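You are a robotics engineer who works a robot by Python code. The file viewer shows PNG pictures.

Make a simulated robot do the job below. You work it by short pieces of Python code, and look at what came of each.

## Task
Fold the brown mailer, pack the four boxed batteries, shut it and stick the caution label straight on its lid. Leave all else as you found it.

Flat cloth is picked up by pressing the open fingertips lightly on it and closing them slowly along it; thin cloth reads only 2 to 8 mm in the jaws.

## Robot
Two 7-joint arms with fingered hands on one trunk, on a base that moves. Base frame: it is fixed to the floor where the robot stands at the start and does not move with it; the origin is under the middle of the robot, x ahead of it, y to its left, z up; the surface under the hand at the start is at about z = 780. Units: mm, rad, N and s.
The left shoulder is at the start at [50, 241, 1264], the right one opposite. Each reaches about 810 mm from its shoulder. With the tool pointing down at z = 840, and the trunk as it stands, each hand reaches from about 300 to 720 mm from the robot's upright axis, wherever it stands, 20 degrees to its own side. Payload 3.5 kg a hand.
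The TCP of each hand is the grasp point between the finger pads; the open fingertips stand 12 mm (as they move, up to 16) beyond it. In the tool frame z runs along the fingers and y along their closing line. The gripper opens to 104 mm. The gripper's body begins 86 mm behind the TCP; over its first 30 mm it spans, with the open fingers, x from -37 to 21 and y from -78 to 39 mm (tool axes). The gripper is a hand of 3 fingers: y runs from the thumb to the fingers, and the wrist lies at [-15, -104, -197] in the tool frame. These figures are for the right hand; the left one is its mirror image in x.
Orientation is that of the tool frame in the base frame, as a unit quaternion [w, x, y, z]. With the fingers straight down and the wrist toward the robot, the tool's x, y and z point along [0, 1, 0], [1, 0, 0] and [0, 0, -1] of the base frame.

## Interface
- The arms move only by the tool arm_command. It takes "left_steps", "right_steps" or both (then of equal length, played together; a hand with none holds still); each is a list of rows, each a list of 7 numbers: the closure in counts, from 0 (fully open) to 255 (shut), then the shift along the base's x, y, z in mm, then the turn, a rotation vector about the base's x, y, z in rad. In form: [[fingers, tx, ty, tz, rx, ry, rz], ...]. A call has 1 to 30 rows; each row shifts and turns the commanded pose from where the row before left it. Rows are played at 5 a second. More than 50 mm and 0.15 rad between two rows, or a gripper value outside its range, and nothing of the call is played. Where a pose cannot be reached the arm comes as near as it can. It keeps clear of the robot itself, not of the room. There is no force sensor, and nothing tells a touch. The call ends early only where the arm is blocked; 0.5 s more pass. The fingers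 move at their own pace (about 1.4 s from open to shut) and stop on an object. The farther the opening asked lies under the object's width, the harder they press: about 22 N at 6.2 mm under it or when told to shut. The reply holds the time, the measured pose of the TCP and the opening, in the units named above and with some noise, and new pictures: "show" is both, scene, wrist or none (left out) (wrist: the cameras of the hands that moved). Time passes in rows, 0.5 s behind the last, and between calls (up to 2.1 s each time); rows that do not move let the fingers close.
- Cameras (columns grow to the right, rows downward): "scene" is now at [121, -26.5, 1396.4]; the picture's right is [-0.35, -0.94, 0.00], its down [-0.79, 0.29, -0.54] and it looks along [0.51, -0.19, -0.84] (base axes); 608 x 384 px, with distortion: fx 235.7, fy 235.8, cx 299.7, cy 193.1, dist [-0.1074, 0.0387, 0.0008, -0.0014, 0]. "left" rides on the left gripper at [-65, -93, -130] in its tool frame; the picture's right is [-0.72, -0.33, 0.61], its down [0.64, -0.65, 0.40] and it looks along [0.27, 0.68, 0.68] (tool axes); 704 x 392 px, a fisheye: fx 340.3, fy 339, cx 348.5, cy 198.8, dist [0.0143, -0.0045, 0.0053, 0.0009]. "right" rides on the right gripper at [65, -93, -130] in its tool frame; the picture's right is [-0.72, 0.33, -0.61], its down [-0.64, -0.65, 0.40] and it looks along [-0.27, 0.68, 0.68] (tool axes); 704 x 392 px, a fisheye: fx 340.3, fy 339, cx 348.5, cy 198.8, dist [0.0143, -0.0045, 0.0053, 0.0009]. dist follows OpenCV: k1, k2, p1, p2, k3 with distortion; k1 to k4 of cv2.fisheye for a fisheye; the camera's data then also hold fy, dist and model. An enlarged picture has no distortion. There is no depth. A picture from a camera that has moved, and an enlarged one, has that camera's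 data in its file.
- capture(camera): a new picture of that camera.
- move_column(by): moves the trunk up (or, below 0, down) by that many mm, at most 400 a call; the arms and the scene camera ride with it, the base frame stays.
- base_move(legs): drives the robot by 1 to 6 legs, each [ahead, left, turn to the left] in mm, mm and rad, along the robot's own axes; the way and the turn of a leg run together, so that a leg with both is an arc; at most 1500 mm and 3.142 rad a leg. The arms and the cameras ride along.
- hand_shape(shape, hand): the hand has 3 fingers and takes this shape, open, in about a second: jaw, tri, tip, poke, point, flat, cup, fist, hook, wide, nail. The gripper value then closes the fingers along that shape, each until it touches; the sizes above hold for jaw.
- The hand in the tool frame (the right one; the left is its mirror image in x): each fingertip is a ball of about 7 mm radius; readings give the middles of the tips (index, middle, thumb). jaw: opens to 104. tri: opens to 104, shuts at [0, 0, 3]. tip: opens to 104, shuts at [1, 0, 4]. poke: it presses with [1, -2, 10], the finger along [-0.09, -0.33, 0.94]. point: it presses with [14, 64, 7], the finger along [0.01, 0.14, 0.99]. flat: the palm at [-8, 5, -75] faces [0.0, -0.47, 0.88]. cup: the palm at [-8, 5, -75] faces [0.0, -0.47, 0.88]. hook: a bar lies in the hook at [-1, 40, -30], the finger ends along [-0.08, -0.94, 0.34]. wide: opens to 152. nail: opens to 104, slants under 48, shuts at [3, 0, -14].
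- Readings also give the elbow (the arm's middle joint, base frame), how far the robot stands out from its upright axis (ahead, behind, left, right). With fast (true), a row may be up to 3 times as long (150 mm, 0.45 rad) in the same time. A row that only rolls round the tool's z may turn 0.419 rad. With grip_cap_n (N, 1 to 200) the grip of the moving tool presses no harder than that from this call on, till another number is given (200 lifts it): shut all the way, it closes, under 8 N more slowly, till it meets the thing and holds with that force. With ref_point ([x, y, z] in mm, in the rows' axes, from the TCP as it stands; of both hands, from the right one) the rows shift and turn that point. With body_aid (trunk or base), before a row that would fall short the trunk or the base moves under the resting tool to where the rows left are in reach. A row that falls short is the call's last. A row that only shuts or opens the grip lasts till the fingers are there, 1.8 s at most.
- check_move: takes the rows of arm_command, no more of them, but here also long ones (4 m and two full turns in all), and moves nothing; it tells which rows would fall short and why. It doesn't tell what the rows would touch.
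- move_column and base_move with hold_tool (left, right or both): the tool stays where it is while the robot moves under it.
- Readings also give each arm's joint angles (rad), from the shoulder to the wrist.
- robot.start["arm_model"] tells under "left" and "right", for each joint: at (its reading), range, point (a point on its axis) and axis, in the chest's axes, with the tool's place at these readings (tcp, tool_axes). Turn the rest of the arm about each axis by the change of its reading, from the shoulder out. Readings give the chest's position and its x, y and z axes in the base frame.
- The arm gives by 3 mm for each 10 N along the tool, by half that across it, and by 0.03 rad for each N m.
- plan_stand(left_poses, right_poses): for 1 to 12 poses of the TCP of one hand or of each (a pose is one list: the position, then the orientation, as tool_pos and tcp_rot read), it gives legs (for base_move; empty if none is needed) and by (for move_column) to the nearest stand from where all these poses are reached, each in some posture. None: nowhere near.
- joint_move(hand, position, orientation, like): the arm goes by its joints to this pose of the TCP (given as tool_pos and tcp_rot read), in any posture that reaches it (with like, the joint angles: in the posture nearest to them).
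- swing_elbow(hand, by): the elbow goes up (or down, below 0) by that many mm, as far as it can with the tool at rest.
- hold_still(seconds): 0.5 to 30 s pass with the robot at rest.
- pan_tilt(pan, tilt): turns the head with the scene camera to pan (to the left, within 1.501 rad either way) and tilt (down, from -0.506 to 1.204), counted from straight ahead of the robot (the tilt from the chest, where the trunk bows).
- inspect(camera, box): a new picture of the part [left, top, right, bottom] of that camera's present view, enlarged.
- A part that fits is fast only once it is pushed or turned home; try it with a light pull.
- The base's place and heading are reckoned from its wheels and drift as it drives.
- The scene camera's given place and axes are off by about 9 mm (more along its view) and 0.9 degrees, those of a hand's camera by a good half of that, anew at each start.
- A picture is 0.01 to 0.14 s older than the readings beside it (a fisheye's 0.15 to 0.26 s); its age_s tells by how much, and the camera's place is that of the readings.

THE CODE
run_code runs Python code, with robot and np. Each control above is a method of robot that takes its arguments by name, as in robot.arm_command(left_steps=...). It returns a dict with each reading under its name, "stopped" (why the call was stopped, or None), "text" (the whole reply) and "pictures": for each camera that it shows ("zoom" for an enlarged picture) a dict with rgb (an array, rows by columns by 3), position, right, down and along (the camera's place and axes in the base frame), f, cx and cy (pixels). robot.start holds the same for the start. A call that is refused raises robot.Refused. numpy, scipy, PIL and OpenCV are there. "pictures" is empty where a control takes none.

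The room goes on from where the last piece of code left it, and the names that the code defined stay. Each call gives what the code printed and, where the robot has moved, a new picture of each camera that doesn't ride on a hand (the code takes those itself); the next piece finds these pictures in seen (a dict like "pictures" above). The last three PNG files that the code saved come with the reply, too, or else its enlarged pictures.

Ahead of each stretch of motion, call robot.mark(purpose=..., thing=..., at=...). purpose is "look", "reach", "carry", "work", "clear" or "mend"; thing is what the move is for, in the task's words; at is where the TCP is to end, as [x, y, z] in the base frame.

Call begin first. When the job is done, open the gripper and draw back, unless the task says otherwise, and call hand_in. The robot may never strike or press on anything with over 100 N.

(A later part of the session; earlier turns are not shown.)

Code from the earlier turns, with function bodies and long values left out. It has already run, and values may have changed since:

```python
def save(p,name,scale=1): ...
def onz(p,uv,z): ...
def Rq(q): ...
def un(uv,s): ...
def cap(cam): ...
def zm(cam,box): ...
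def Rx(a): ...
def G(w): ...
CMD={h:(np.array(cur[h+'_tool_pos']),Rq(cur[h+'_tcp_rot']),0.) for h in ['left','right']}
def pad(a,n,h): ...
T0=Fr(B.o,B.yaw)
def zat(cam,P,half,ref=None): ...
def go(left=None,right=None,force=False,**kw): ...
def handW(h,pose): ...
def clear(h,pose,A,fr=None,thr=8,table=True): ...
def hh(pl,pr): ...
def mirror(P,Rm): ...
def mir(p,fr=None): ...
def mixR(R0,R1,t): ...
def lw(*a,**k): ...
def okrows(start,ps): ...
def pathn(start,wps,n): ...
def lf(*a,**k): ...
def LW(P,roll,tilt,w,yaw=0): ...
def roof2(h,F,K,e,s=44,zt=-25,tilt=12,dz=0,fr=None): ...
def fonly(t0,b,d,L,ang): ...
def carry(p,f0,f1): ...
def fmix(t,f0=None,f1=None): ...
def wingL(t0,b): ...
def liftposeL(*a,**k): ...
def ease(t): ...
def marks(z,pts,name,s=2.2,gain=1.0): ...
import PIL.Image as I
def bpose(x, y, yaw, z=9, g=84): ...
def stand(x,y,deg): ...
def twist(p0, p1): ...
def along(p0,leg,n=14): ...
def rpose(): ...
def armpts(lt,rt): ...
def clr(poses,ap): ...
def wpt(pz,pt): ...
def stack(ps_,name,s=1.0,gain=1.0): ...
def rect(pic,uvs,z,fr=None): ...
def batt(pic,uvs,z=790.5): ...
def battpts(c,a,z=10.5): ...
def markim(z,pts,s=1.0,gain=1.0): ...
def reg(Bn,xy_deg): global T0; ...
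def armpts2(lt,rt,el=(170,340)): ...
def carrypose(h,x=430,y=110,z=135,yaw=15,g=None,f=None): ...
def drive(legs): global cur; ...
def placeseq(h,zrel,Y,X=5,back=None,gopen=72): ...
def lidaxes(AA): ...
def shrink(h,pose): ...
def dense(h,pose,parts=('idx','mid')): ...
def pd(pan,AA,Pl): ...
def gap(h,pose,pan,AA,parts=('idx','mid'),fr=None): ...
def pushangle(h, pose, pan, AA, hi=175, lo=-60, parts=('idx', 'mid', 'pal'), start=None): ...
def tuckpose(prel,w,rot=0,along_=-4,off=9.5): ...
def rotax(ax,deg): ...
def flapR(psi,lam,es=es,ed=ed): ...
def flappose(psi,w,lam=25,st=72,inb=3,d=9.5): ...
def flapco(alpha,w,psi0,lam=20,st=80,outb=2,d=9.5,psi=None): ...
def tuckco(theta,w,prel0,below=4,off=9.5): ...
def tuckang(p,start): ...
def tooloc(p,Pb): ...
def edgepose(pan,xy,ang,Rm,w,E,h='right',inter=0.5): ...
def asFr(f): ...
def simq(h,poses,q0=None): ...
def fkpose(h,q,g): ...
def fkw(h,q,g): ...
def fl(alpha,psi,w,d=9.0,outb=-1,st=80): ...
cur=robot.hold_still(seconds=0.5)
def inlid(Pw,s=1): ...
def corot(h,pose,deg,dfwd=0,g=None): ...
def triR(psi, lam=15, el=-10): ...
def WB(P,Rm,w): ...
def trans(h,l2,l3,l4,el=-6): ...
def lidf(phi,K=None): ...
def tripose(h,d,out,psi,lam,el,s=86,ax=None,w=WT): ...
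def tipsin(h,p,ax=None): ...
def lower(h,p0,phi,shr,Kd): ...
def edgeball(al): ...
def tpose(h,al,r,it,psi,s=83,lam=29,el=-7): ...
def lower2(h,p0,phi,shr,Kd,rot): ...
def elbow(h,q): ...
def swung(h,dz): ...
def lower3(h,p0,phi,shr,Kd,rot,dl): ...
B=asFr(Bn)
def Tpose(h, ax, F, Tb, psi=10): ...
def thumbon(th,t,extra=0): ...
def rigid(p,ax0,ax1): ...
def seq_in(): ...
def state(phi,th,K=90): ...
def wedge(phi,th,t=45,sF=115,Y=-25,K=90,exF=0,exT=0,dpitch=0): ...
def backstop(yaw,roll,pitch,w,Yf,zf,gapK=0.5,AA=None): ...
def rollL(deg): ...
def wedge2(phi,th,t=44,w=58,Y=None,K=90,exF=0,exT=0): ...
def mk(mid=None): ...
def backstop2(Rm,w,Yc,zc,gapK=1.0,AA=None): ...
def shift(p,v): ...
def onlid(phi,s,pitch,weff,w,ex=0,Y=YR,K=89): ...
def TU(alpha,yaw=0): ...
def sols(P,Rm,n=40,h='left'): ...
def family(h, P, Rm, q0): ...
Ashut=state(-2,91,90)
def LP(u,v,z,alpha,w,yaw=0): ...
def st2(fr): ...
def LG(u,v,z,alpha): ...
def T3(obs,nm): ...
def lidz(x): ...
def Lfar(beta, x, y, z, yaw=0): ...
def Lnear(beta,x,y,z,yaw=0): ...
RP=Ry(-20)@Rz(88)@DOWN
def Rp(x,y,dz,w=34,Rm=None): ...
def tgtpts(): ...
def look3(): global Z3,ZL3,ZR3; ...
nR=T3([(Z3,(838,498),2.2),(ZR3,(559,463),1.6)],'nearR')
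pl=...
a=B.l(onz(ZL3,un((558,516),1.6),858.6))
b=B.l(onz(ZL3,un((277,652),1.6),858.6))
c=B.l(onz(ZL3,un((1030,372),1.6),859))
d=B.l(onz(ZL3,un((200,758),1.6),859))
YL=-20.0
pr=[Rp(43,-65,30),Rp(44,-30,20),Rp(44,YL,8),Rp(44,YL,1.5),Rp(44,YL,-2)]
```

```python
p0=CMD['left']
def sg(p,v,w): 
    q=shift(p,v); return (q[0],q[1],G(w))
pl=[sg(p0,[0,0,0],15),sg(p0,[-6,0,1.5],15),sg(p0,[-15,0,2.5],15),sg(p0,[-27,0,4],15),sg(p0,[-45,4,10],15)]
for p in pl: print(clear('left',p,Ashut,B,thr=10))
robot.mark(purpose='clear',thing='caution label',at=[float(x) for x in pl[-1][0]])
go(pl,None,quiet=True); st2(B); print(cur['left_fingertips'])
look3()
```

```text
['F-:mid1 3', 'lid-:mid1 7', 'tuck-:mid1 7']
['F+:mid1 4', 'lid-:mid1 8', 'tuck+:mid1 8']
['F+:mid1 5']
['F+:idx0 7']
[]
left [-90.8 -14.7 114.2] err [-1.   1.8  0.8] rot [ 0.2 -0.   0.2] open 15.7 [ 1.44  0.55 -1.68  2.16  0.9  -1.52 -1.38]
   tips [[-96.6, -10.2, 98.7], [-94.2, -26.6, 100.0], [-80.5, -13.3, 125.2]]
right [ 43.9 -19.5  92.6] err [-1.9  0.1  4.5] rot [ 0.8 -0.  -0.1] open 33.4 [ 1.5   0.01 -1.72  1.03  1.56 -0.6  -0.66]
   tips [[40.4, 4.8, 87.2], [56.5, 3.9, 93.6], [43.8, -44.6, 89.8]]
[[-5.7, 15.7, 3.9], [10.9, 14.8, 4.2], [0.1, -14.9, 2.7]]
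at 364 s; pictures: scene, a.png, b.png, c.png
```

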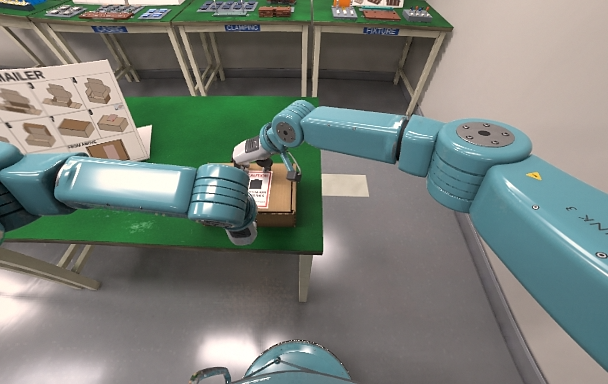

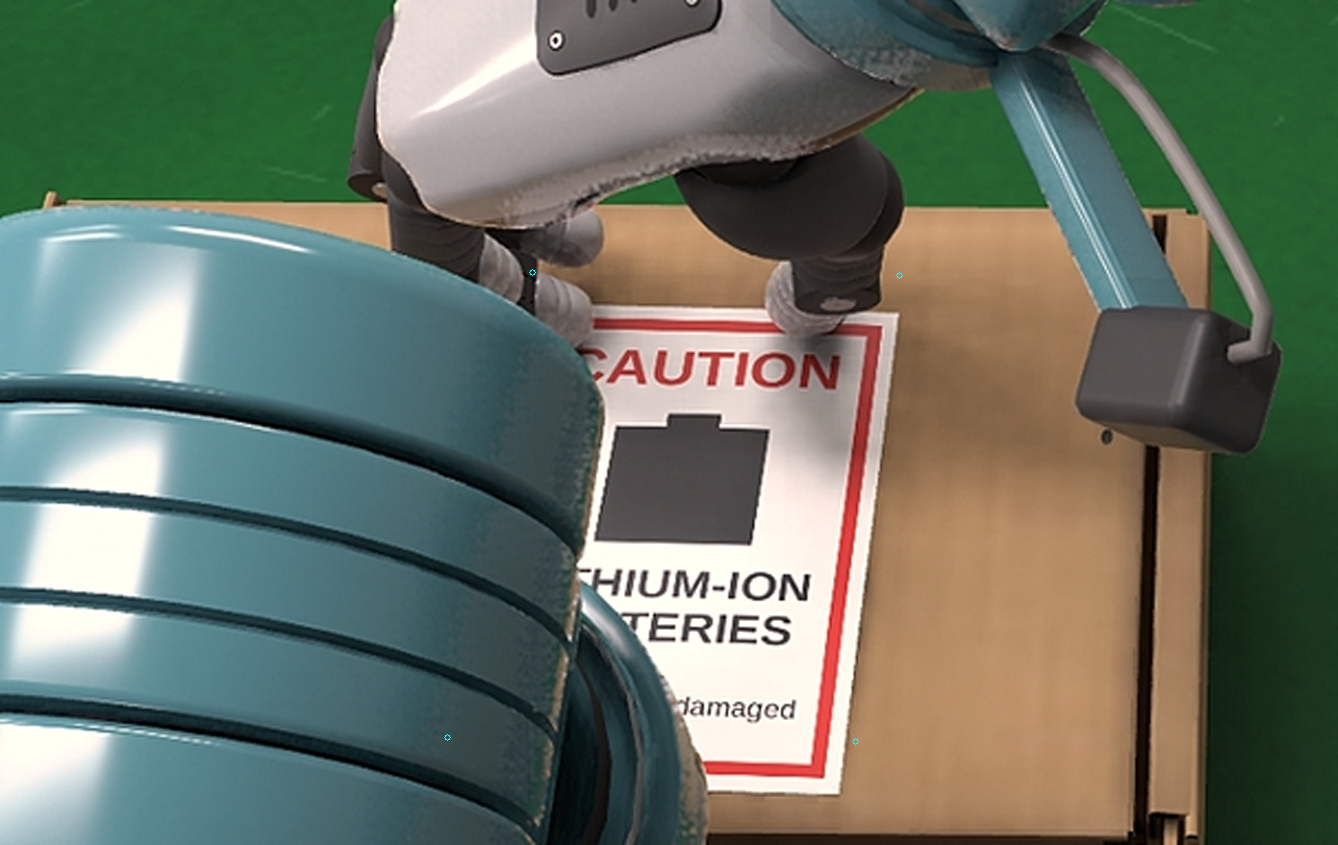

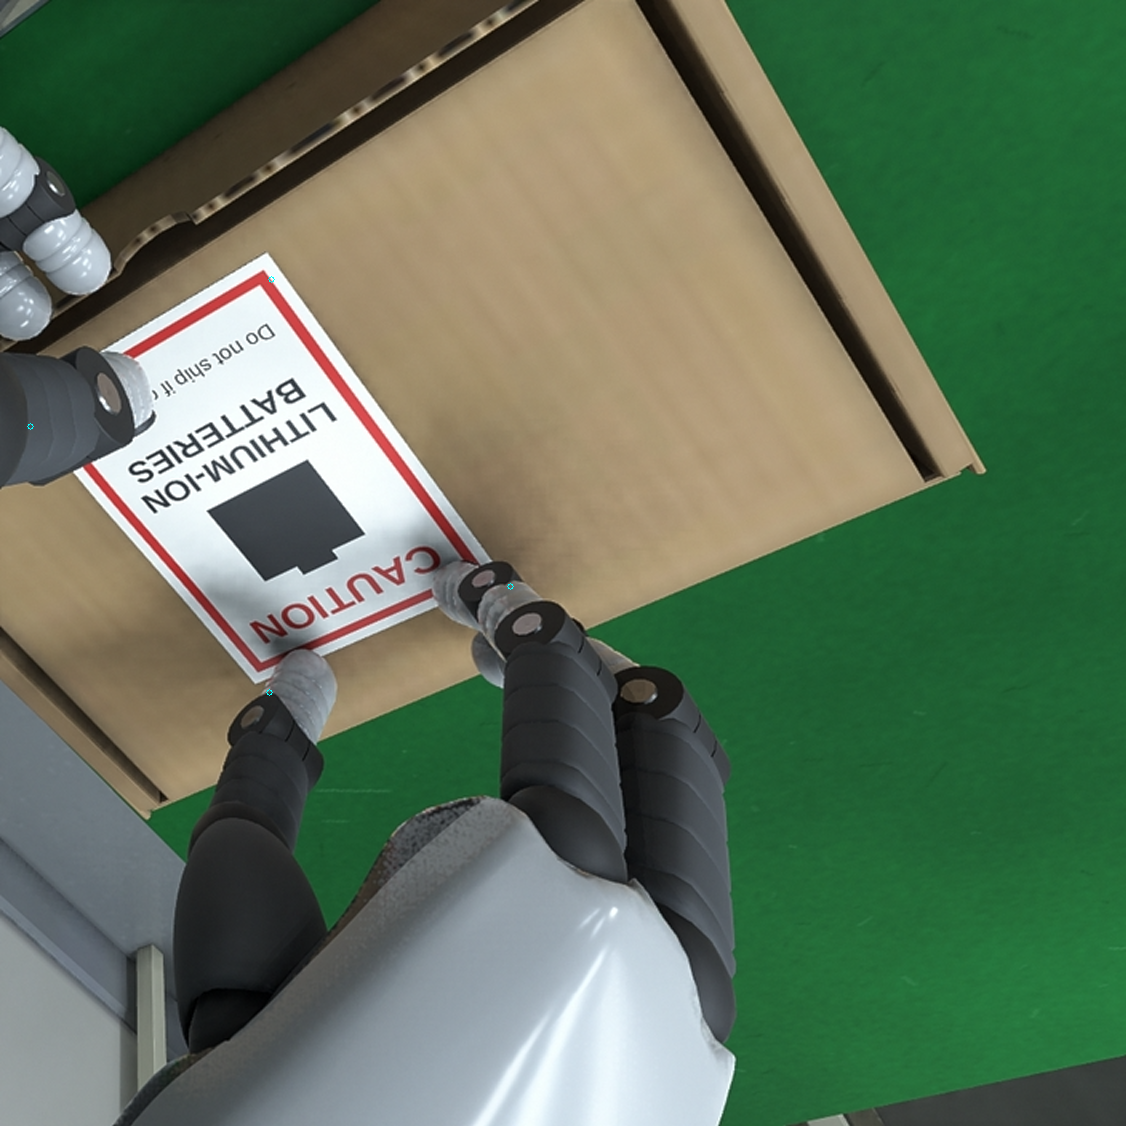

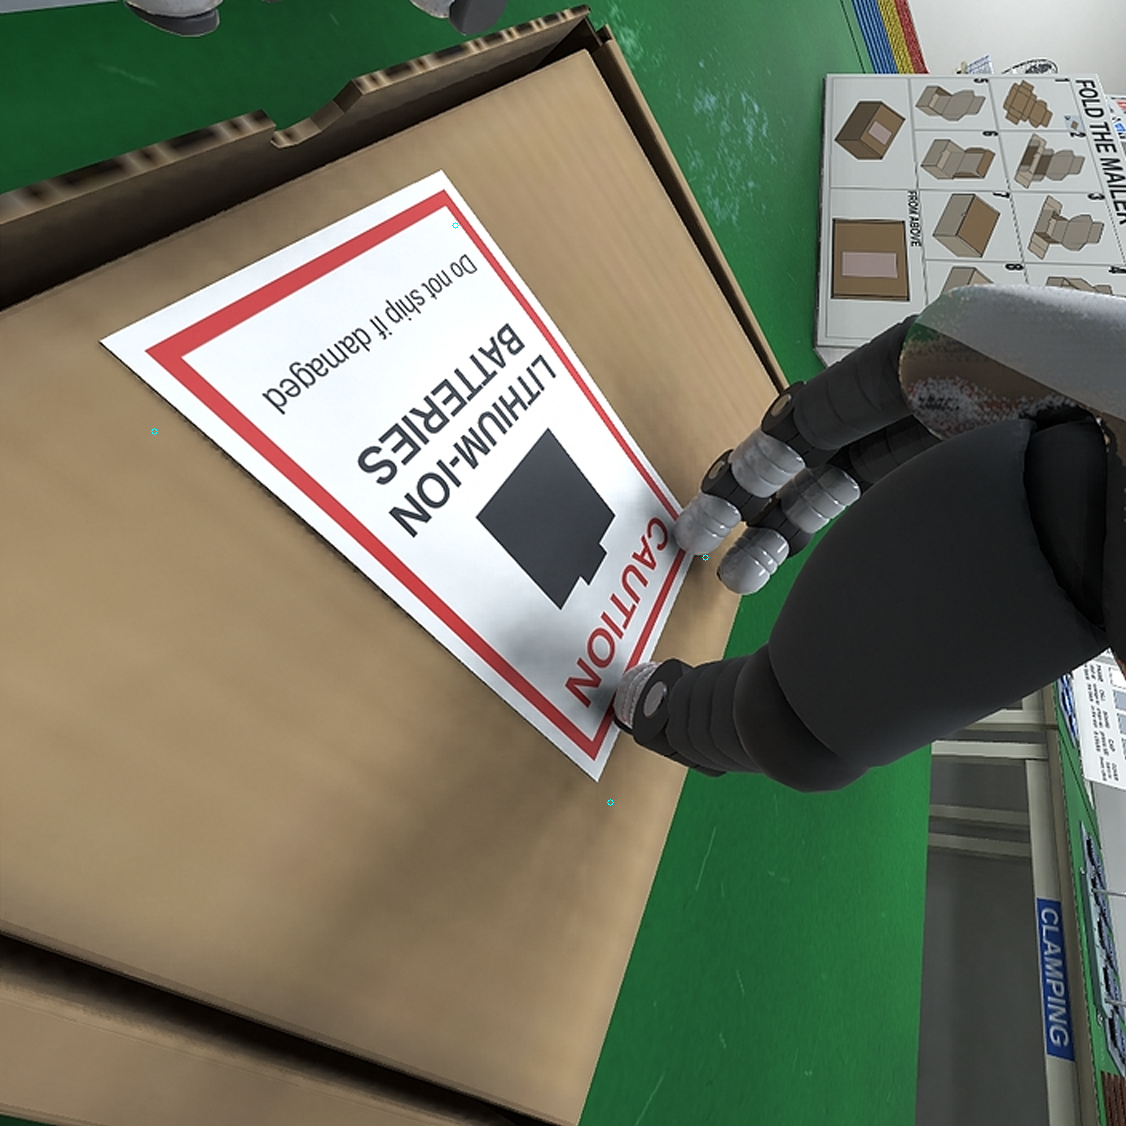

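```python
def onlidpt(pic,uv,s,dz=0.3):
    z=77
    for i in range(3):
        q=B.l(onz(pic,un(uv,s),780+z)); z=lidz(q[0])+dz
    return q
def ang(a,b): d=a-b; return np.degrees(np.arctan2(d[1],d[0]))
for nm,pic,s,L_,lid_ in [('scene',Z3,2.2,dict(farR=(898,313),nearR=(839,794),farM=(600,306),nearM=(708,792)),dict(bR=(1153,214),bL=(100,203),fR=(1129,836),fM=(710,833))),
                    ('left',ZL3,1.6,dict(nearL=(268,253),farR=(257,684),leftM=(487,558),rightM=(76,474)),dict(bL=(924,482),bR=(168,802),fM=(100,318),fL=(590,0),sL=(636,0))),
                    ('right',ZR3,1.6,dict(nearL=(443,170),nearR=(100,342),farR=(598,781),leftM=(680,507)),dict(fL=(588,50),fM=(0,313),bR=(580,1122),sR=(0,937)))]:
    Q={k:onlidpt(pic,v,s) for k,v in L_.items()}; D={k:onlidpt(pic,v,s,0) for k,v in lid_.items()}
    print(nm,{k:v[:2].round(1).tolist() for k,v in Q.items()},{k:v[:2].round(1).tolist() for k,v in D.items()})
    if nm=='scene': print('  label long',ang(Q['farR'],Q['nearR']).round(2),'lid side',ang(D['bR'],D['fR']).round(2),'hinge',(ang(D['bL'],D['bR'])-90).round(2),'label far',(ang(Q['farM'],Q['farR'])-90).round(2))
    if nm=='left': print('  label long',ang(Q['leftM'],Q['nearL']).round(2),ang(Q['farR'],Q['rightM']).round(2),'lid side',ang(D['bL'],D['sL']).round(2),'hinge',(ang(D['bL'],D['bR'])-90).round(2))
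    if nm=='right': print('  label long',ang(Q['farR'],Q['nearR']).round(2),'near',(ang(Q['nearL'],Q['nearR'])-90).round(2),'lid front',(ang(D['fL'],D['fM'])-90).round(2),'side',ang(D['bR'],D['sR']).round(2))
```

```text
scene {'farR': [49.2, -60.2], 'nearR': [-65.2, -57.7], 'farM': [50.4, 1.0], 'nearM': [-65.0, -33.6]} {'bR': [76.9, -111.8], 'bL': [77.7, 109.8], 'fR': [-73.4, -111.3], 'fM': [-73.4, -34.8]}
  label long -1.27 lid side -0.2 hinge -0.21 label far -1.16
left {'nearL': [-59.8, 19.5], 'farR': [54.7, -60.7], 'leftM': [47.9, 16.1], 'rightM': [-34.5, -58.9]} {'bL': [81.4, 111.2], 'bR': [83.1, -113.4], 'fM': [-68.8, -24.3], 'fL': [-69.6, 104.6], 'sL': [-64.1, 111.6]}
  label long -1.8 -1.18 lid side -0.15 hinge 0.42
right {'nearL': [-63.7, 23.7], 'nearR': [-65.9, -55.2], 'farR': [53.0, -57.8], 'leftM': [41.2, 20.5]} {'fL': [-72.6, 114.9], 'fM': [-73.6, -60.4], 'bR': [83.9, -110.2], 'sR': [-22.0, -111.9]}
  label long -1.26 near -1.56 lid front -0.3 side 0.89
at 364 s; pictures: none, as the robot has not moved
```

```python
Zprev,ZLprev,ZRprev=Z3,ZL3,ZR3
p0=CMD['right']
pr=[shift(p0,[2,0,0.3]),shift(p0,[4.5,0,0.6])]
robot.mark(purpose='mend',thing='caution label, eased back to its place',at=[float(x) for x in pr[-1][0]])
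go(None,pr,quiet=True); st2(B)
look3()
```

```text
left [-90.7 -14.2 114.5] err [-0.9  2.4  1.1] rot [0.3 0.  0.2] open 15.4 [ 1.44  0.55 -1.68  2.16  0.9  -1.52 -1.38]
   tips [[-96.5, -9.7, 99.0], [-93.3, -25.2, 101.4], [-80.3, -12.7, 125.5]]
right [ 49.2 -17.   93.2] err [-1.   2.6  4.5] rot [ 0.6 -0.1  0. ] open 33.1 [ 1.49  0.   -1.7   1.    1.58 -0.61 -0.7 ]
   tips [[46.1, 8.8, 88.5], [61.8, 6.4, 94.1], [49.2, -42.1, 90.5]]
at 364 s; pictures: scene, a.png, b.png, c.png
```

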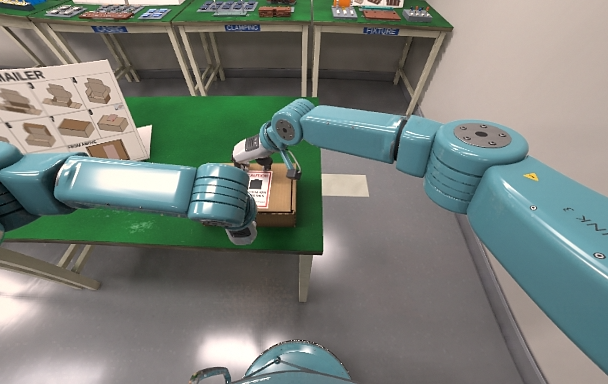

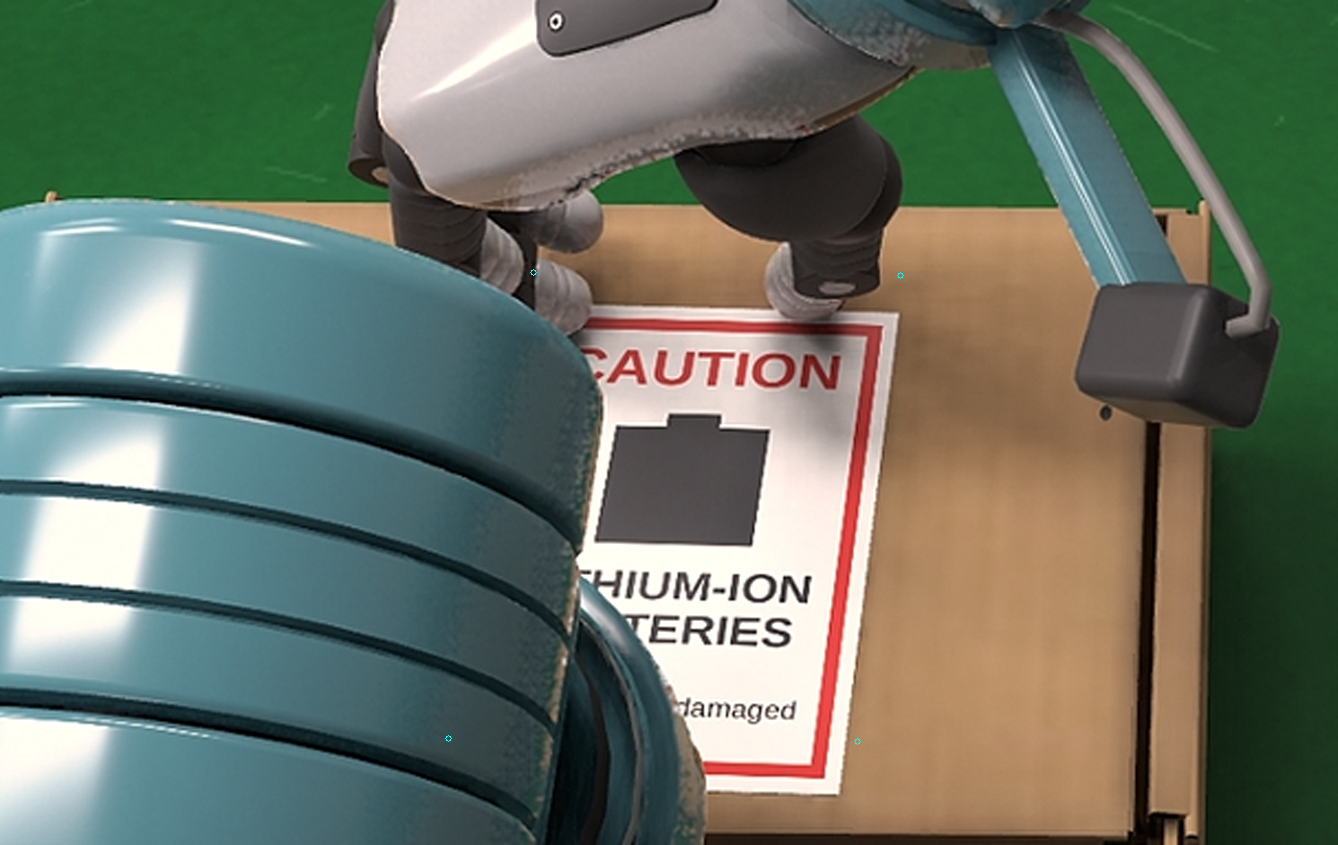

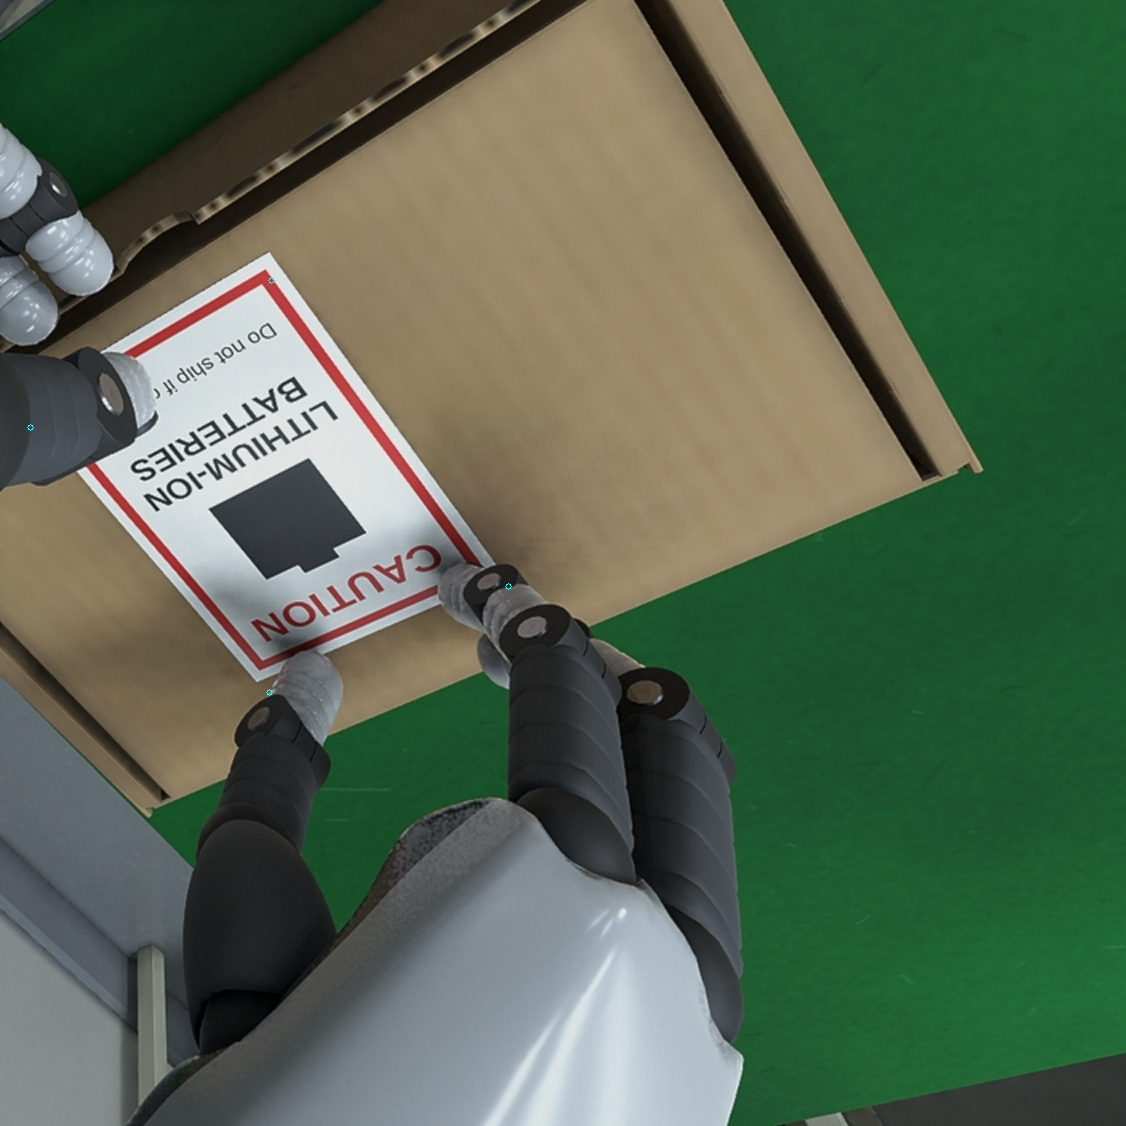

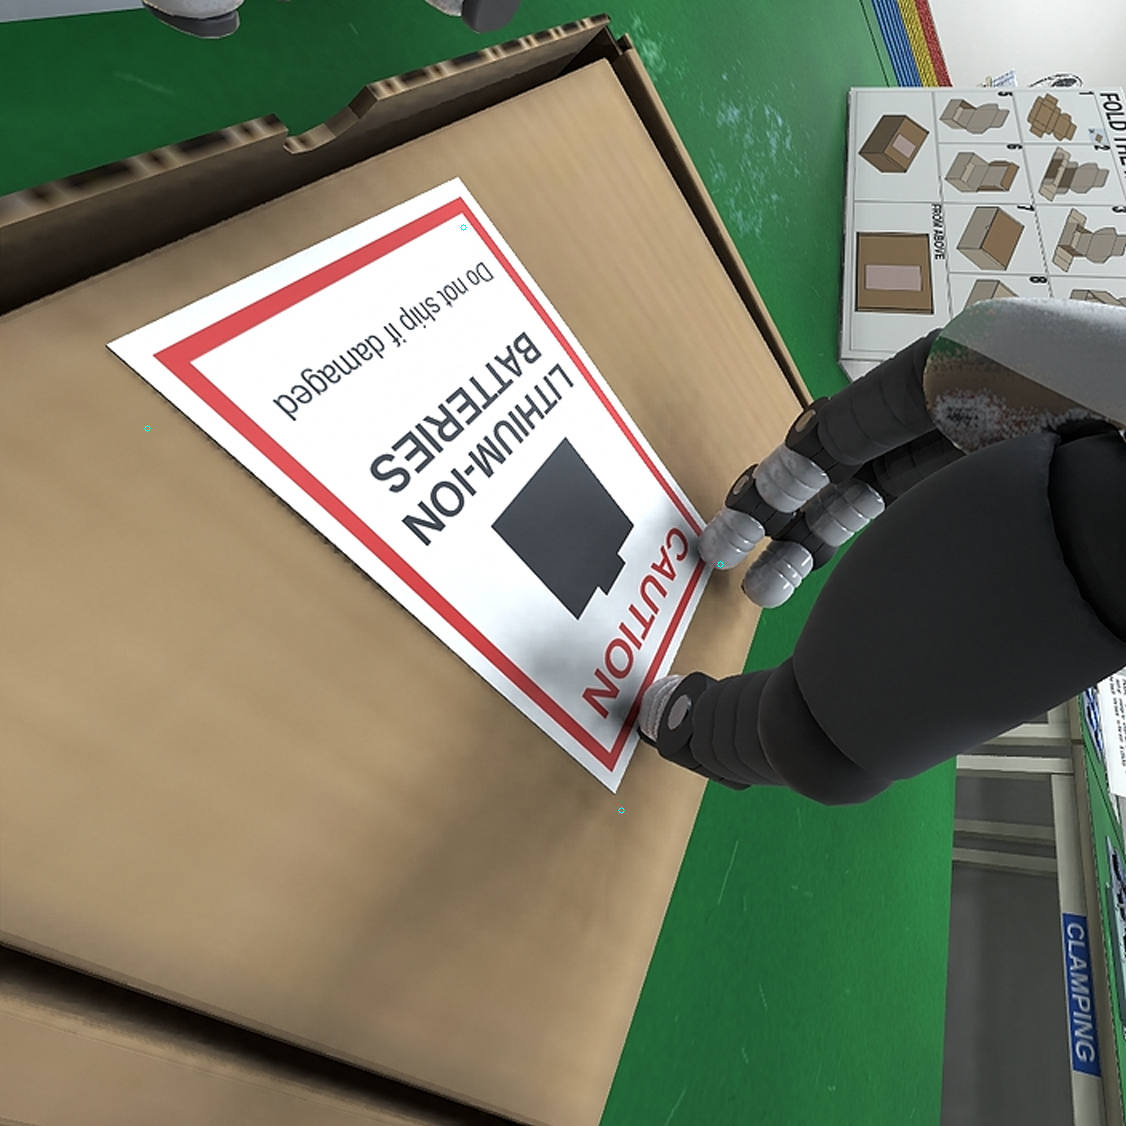

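```python
P=np.array(cur['right_tool_pos']);Rt=Rq(cur['right_tcp_rot'])
T3([(Z3,(563,301),2.2),(ZL3,(465,591),1.6),(ZR3,(723,545),1.6)],'index ball')
Sx=cap('scene'); Zbd=zm('scene',[82,134,136,170]); save(Zbd,'a.png',2.2)
Pb=T0.w(np.array([205,290,50.])); Zbr=zat('right',Pb,36); save(Zbr,'b.png',1.6)
Zft=zat('right',B.w(np.array([47,-15,80.])),50); save(Zft,'c.png',1.6)
```

```text
index ball B [43.6  7.5 89.3] tool [ 7.5 24.3  1.9] [1.9 1.2 2.1]
at 364 s; pictures: a.png, b.png, c.png
```

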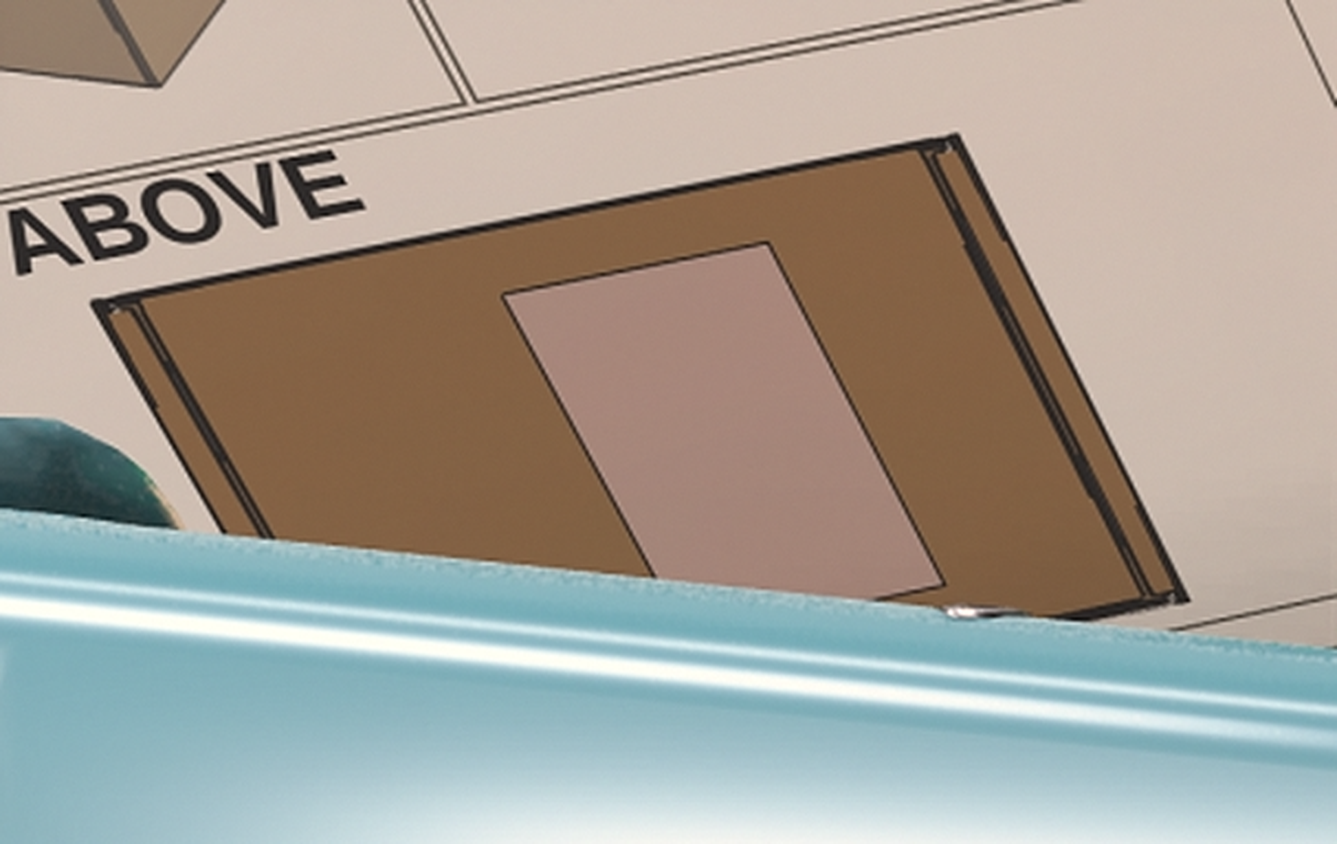

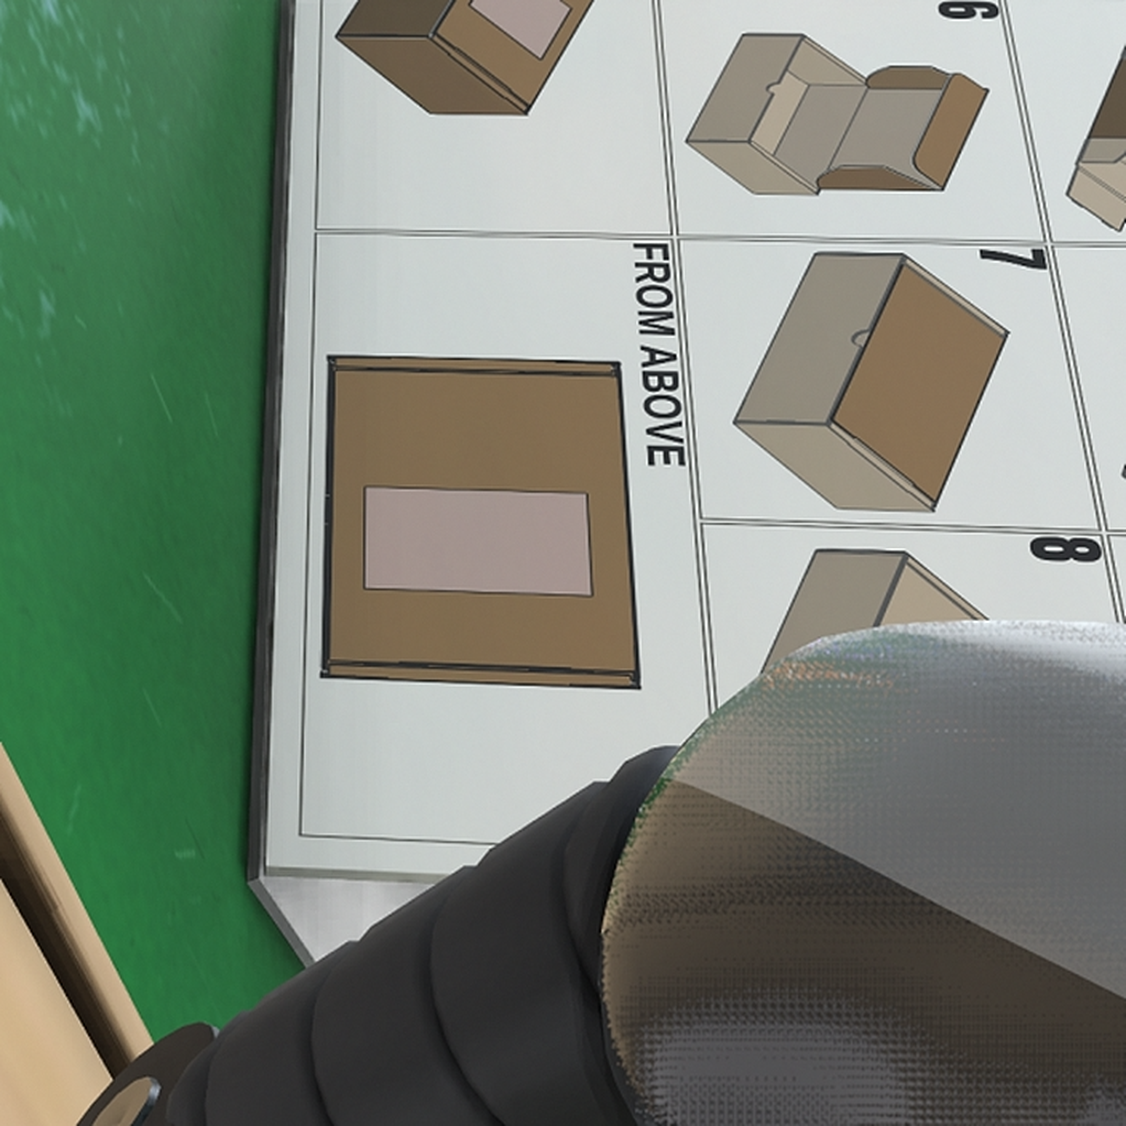

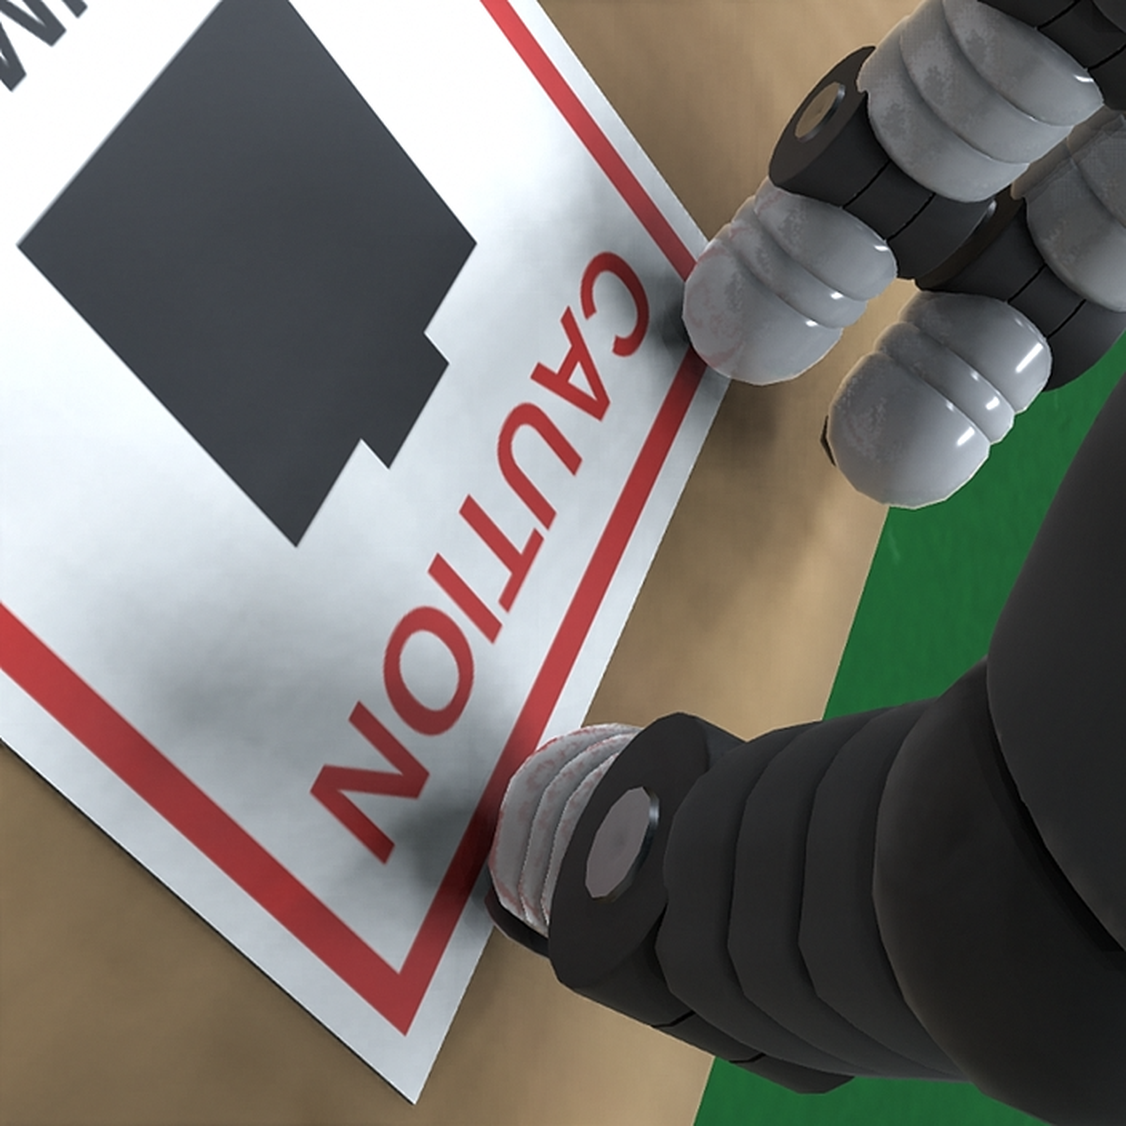

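```python
pLrest=(B.w(np.array([-70,185,152.])),B.R@TU(20,0),0.0)
pl=pathn(CMD['left'],[sg(CMD['left'],[-4,60,16],25),(B.w(np.array([-80,140,148.])),B.R@TU(23,0),G(65)),pLrest],7)
YL=-21.5
def dab(x,y,w=34,Rm=None,dep=-1.0): return [Rp(x,y,10,w,Rm),Rp(x,y,3,w,Rm),Rp(x,y,dep,w,Rm),Rp(x,y,dep,w,Rm),Rp(x,y,dep,w,Rm),Rp(x,y,9,w,Rm)]
pr=[Rp(47,YL,9)]+dab(30,YL+0.6)+dab(-8,YL+1.2)+dab(-48,YL+1.8)[:-1]
plp=pad(list(pl),len(pr),'left')
print(len(pl),len(pr),min(hh(a,b)[0] for a,b in zip(plp,pr)),[clear('left',p,Ashut,B,thr=8) for p in pl],okrows(CMD['right'],pr))
robot.mark(purpose='work',thing='caution label, pressed onto the lid',at=[float(x) for x in pr[-1][0]])
go(pl,pr,quiet=True); st2(B)
c=B.w(np.array([0,-20,80.])); Z3=zat('scene',c,32); ZL3=zat('left',c,80); ZR3=zat('right',c,130)
I.fromarray(markim(Z3,tgtpts(),2.2)).save('a.png'); I.fromarray(markim(ZL3,tgtpts(),1.6)).save('b.png'); I.fromarray(markim(ZR3,tgtpts(),1.6)).save('c.png')
```

```text
7 18 74 [[], [], [], [], [], [], []] True
left [-68.7 185.5 152.6] err [1.3 0.5 0.6] rot [-0.1  0.1 -0.1] open 101.3 [ 1.49  1.32 -1.73  2.37  0.7  -1.12 -1.87]
   tips [[-86.0, 191.0, 98.6], [-85.2, 174.5, 96.0], [-46.8, 185.7, 208.5]]
right [-47.3 -16.6  90.3] err [-1.1  2.7  3.9] rot [ 0.4 -0.2 -0. ] open 33.2 [ 1.58  0.13 -1.86  1.53  1.05 -0.58  0.04]
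   tips [[-51.0, 7.3, 84.4], [-34.8, 6.8, 91.2], [-47.4, -41.7, 87.6]]
at 368 s; pictures: scene, a.png, b.png, c.png
```

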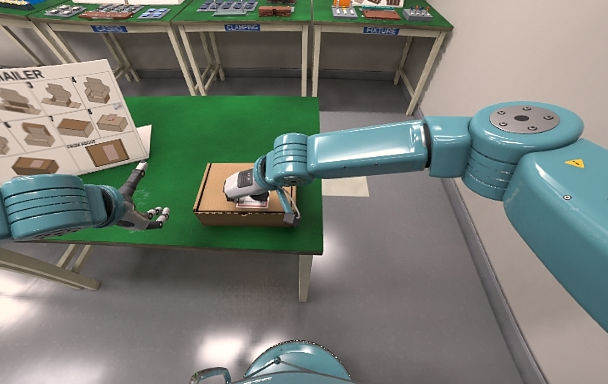

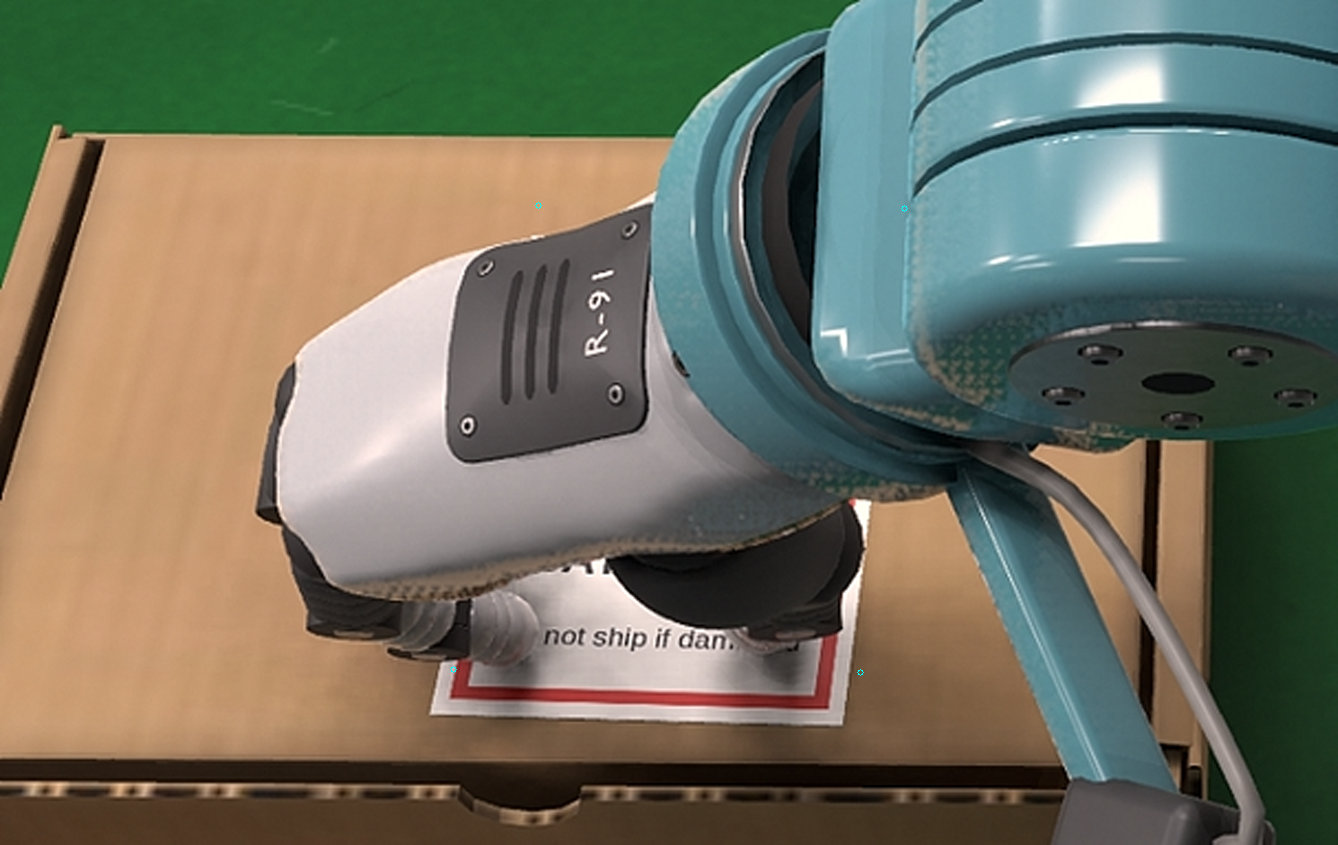

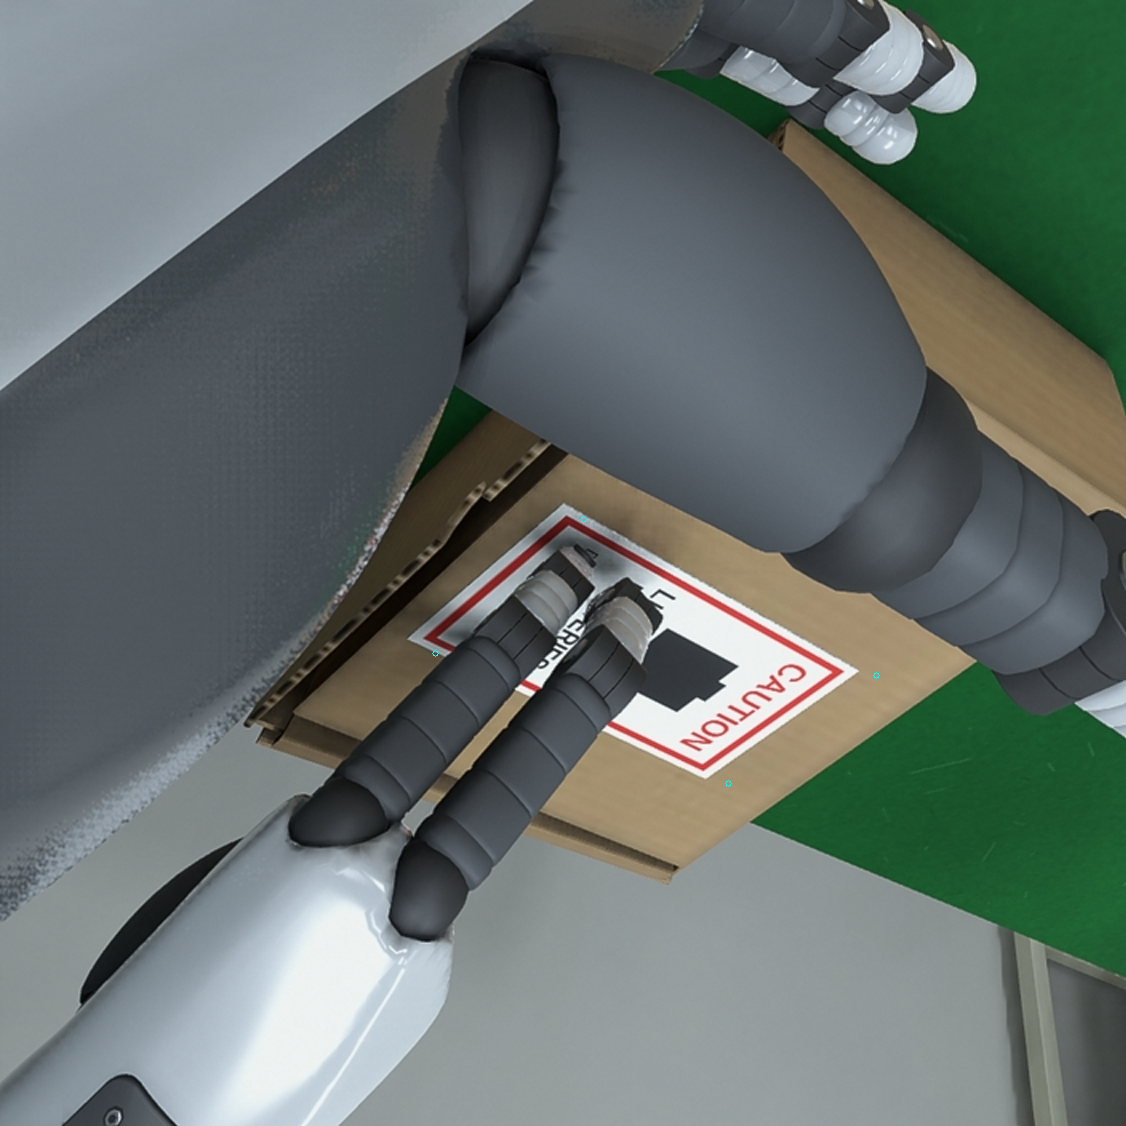

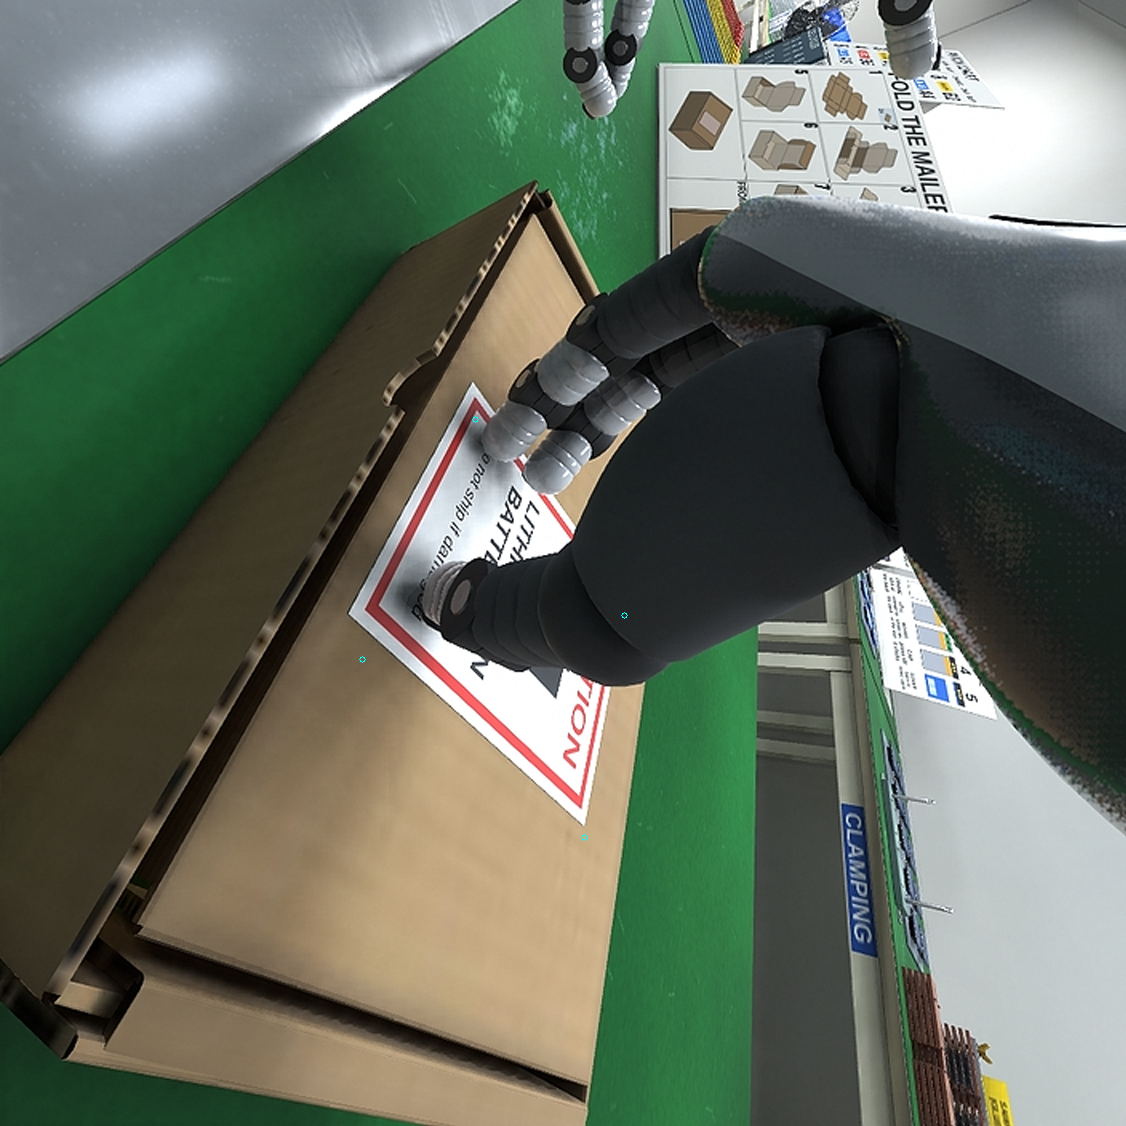

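```python
RQ=Rx(-3)@RP
def Ri(x,y,dz,w=34):
    p=WB([0,0,0],RQ,w); C,Rr,N=handW('right',p); c=B.l(C[0])
    return WB([x-c[0],y-c[1],lidz(x)+7+dz-c[2]],RQ,w)
print(B.l(handW('right',Ri(0,-45,0))[0])[[0,10,20]].round(1), B.l(handW('right',CMD['right'])[0])[[0,10,20]].round(1))
```

```text
[[ -0.  -45.   83.6]
 [ 16.1 -45.3  89.2]
 [  3.7 -93.8  88.6]] [[-49.8   4.8  81.1]
 [-33.8   4.2  86.7]
 [-46.2 -44.2  83.6]]
at 368 s; pictures: none, as the robot has not moved
```

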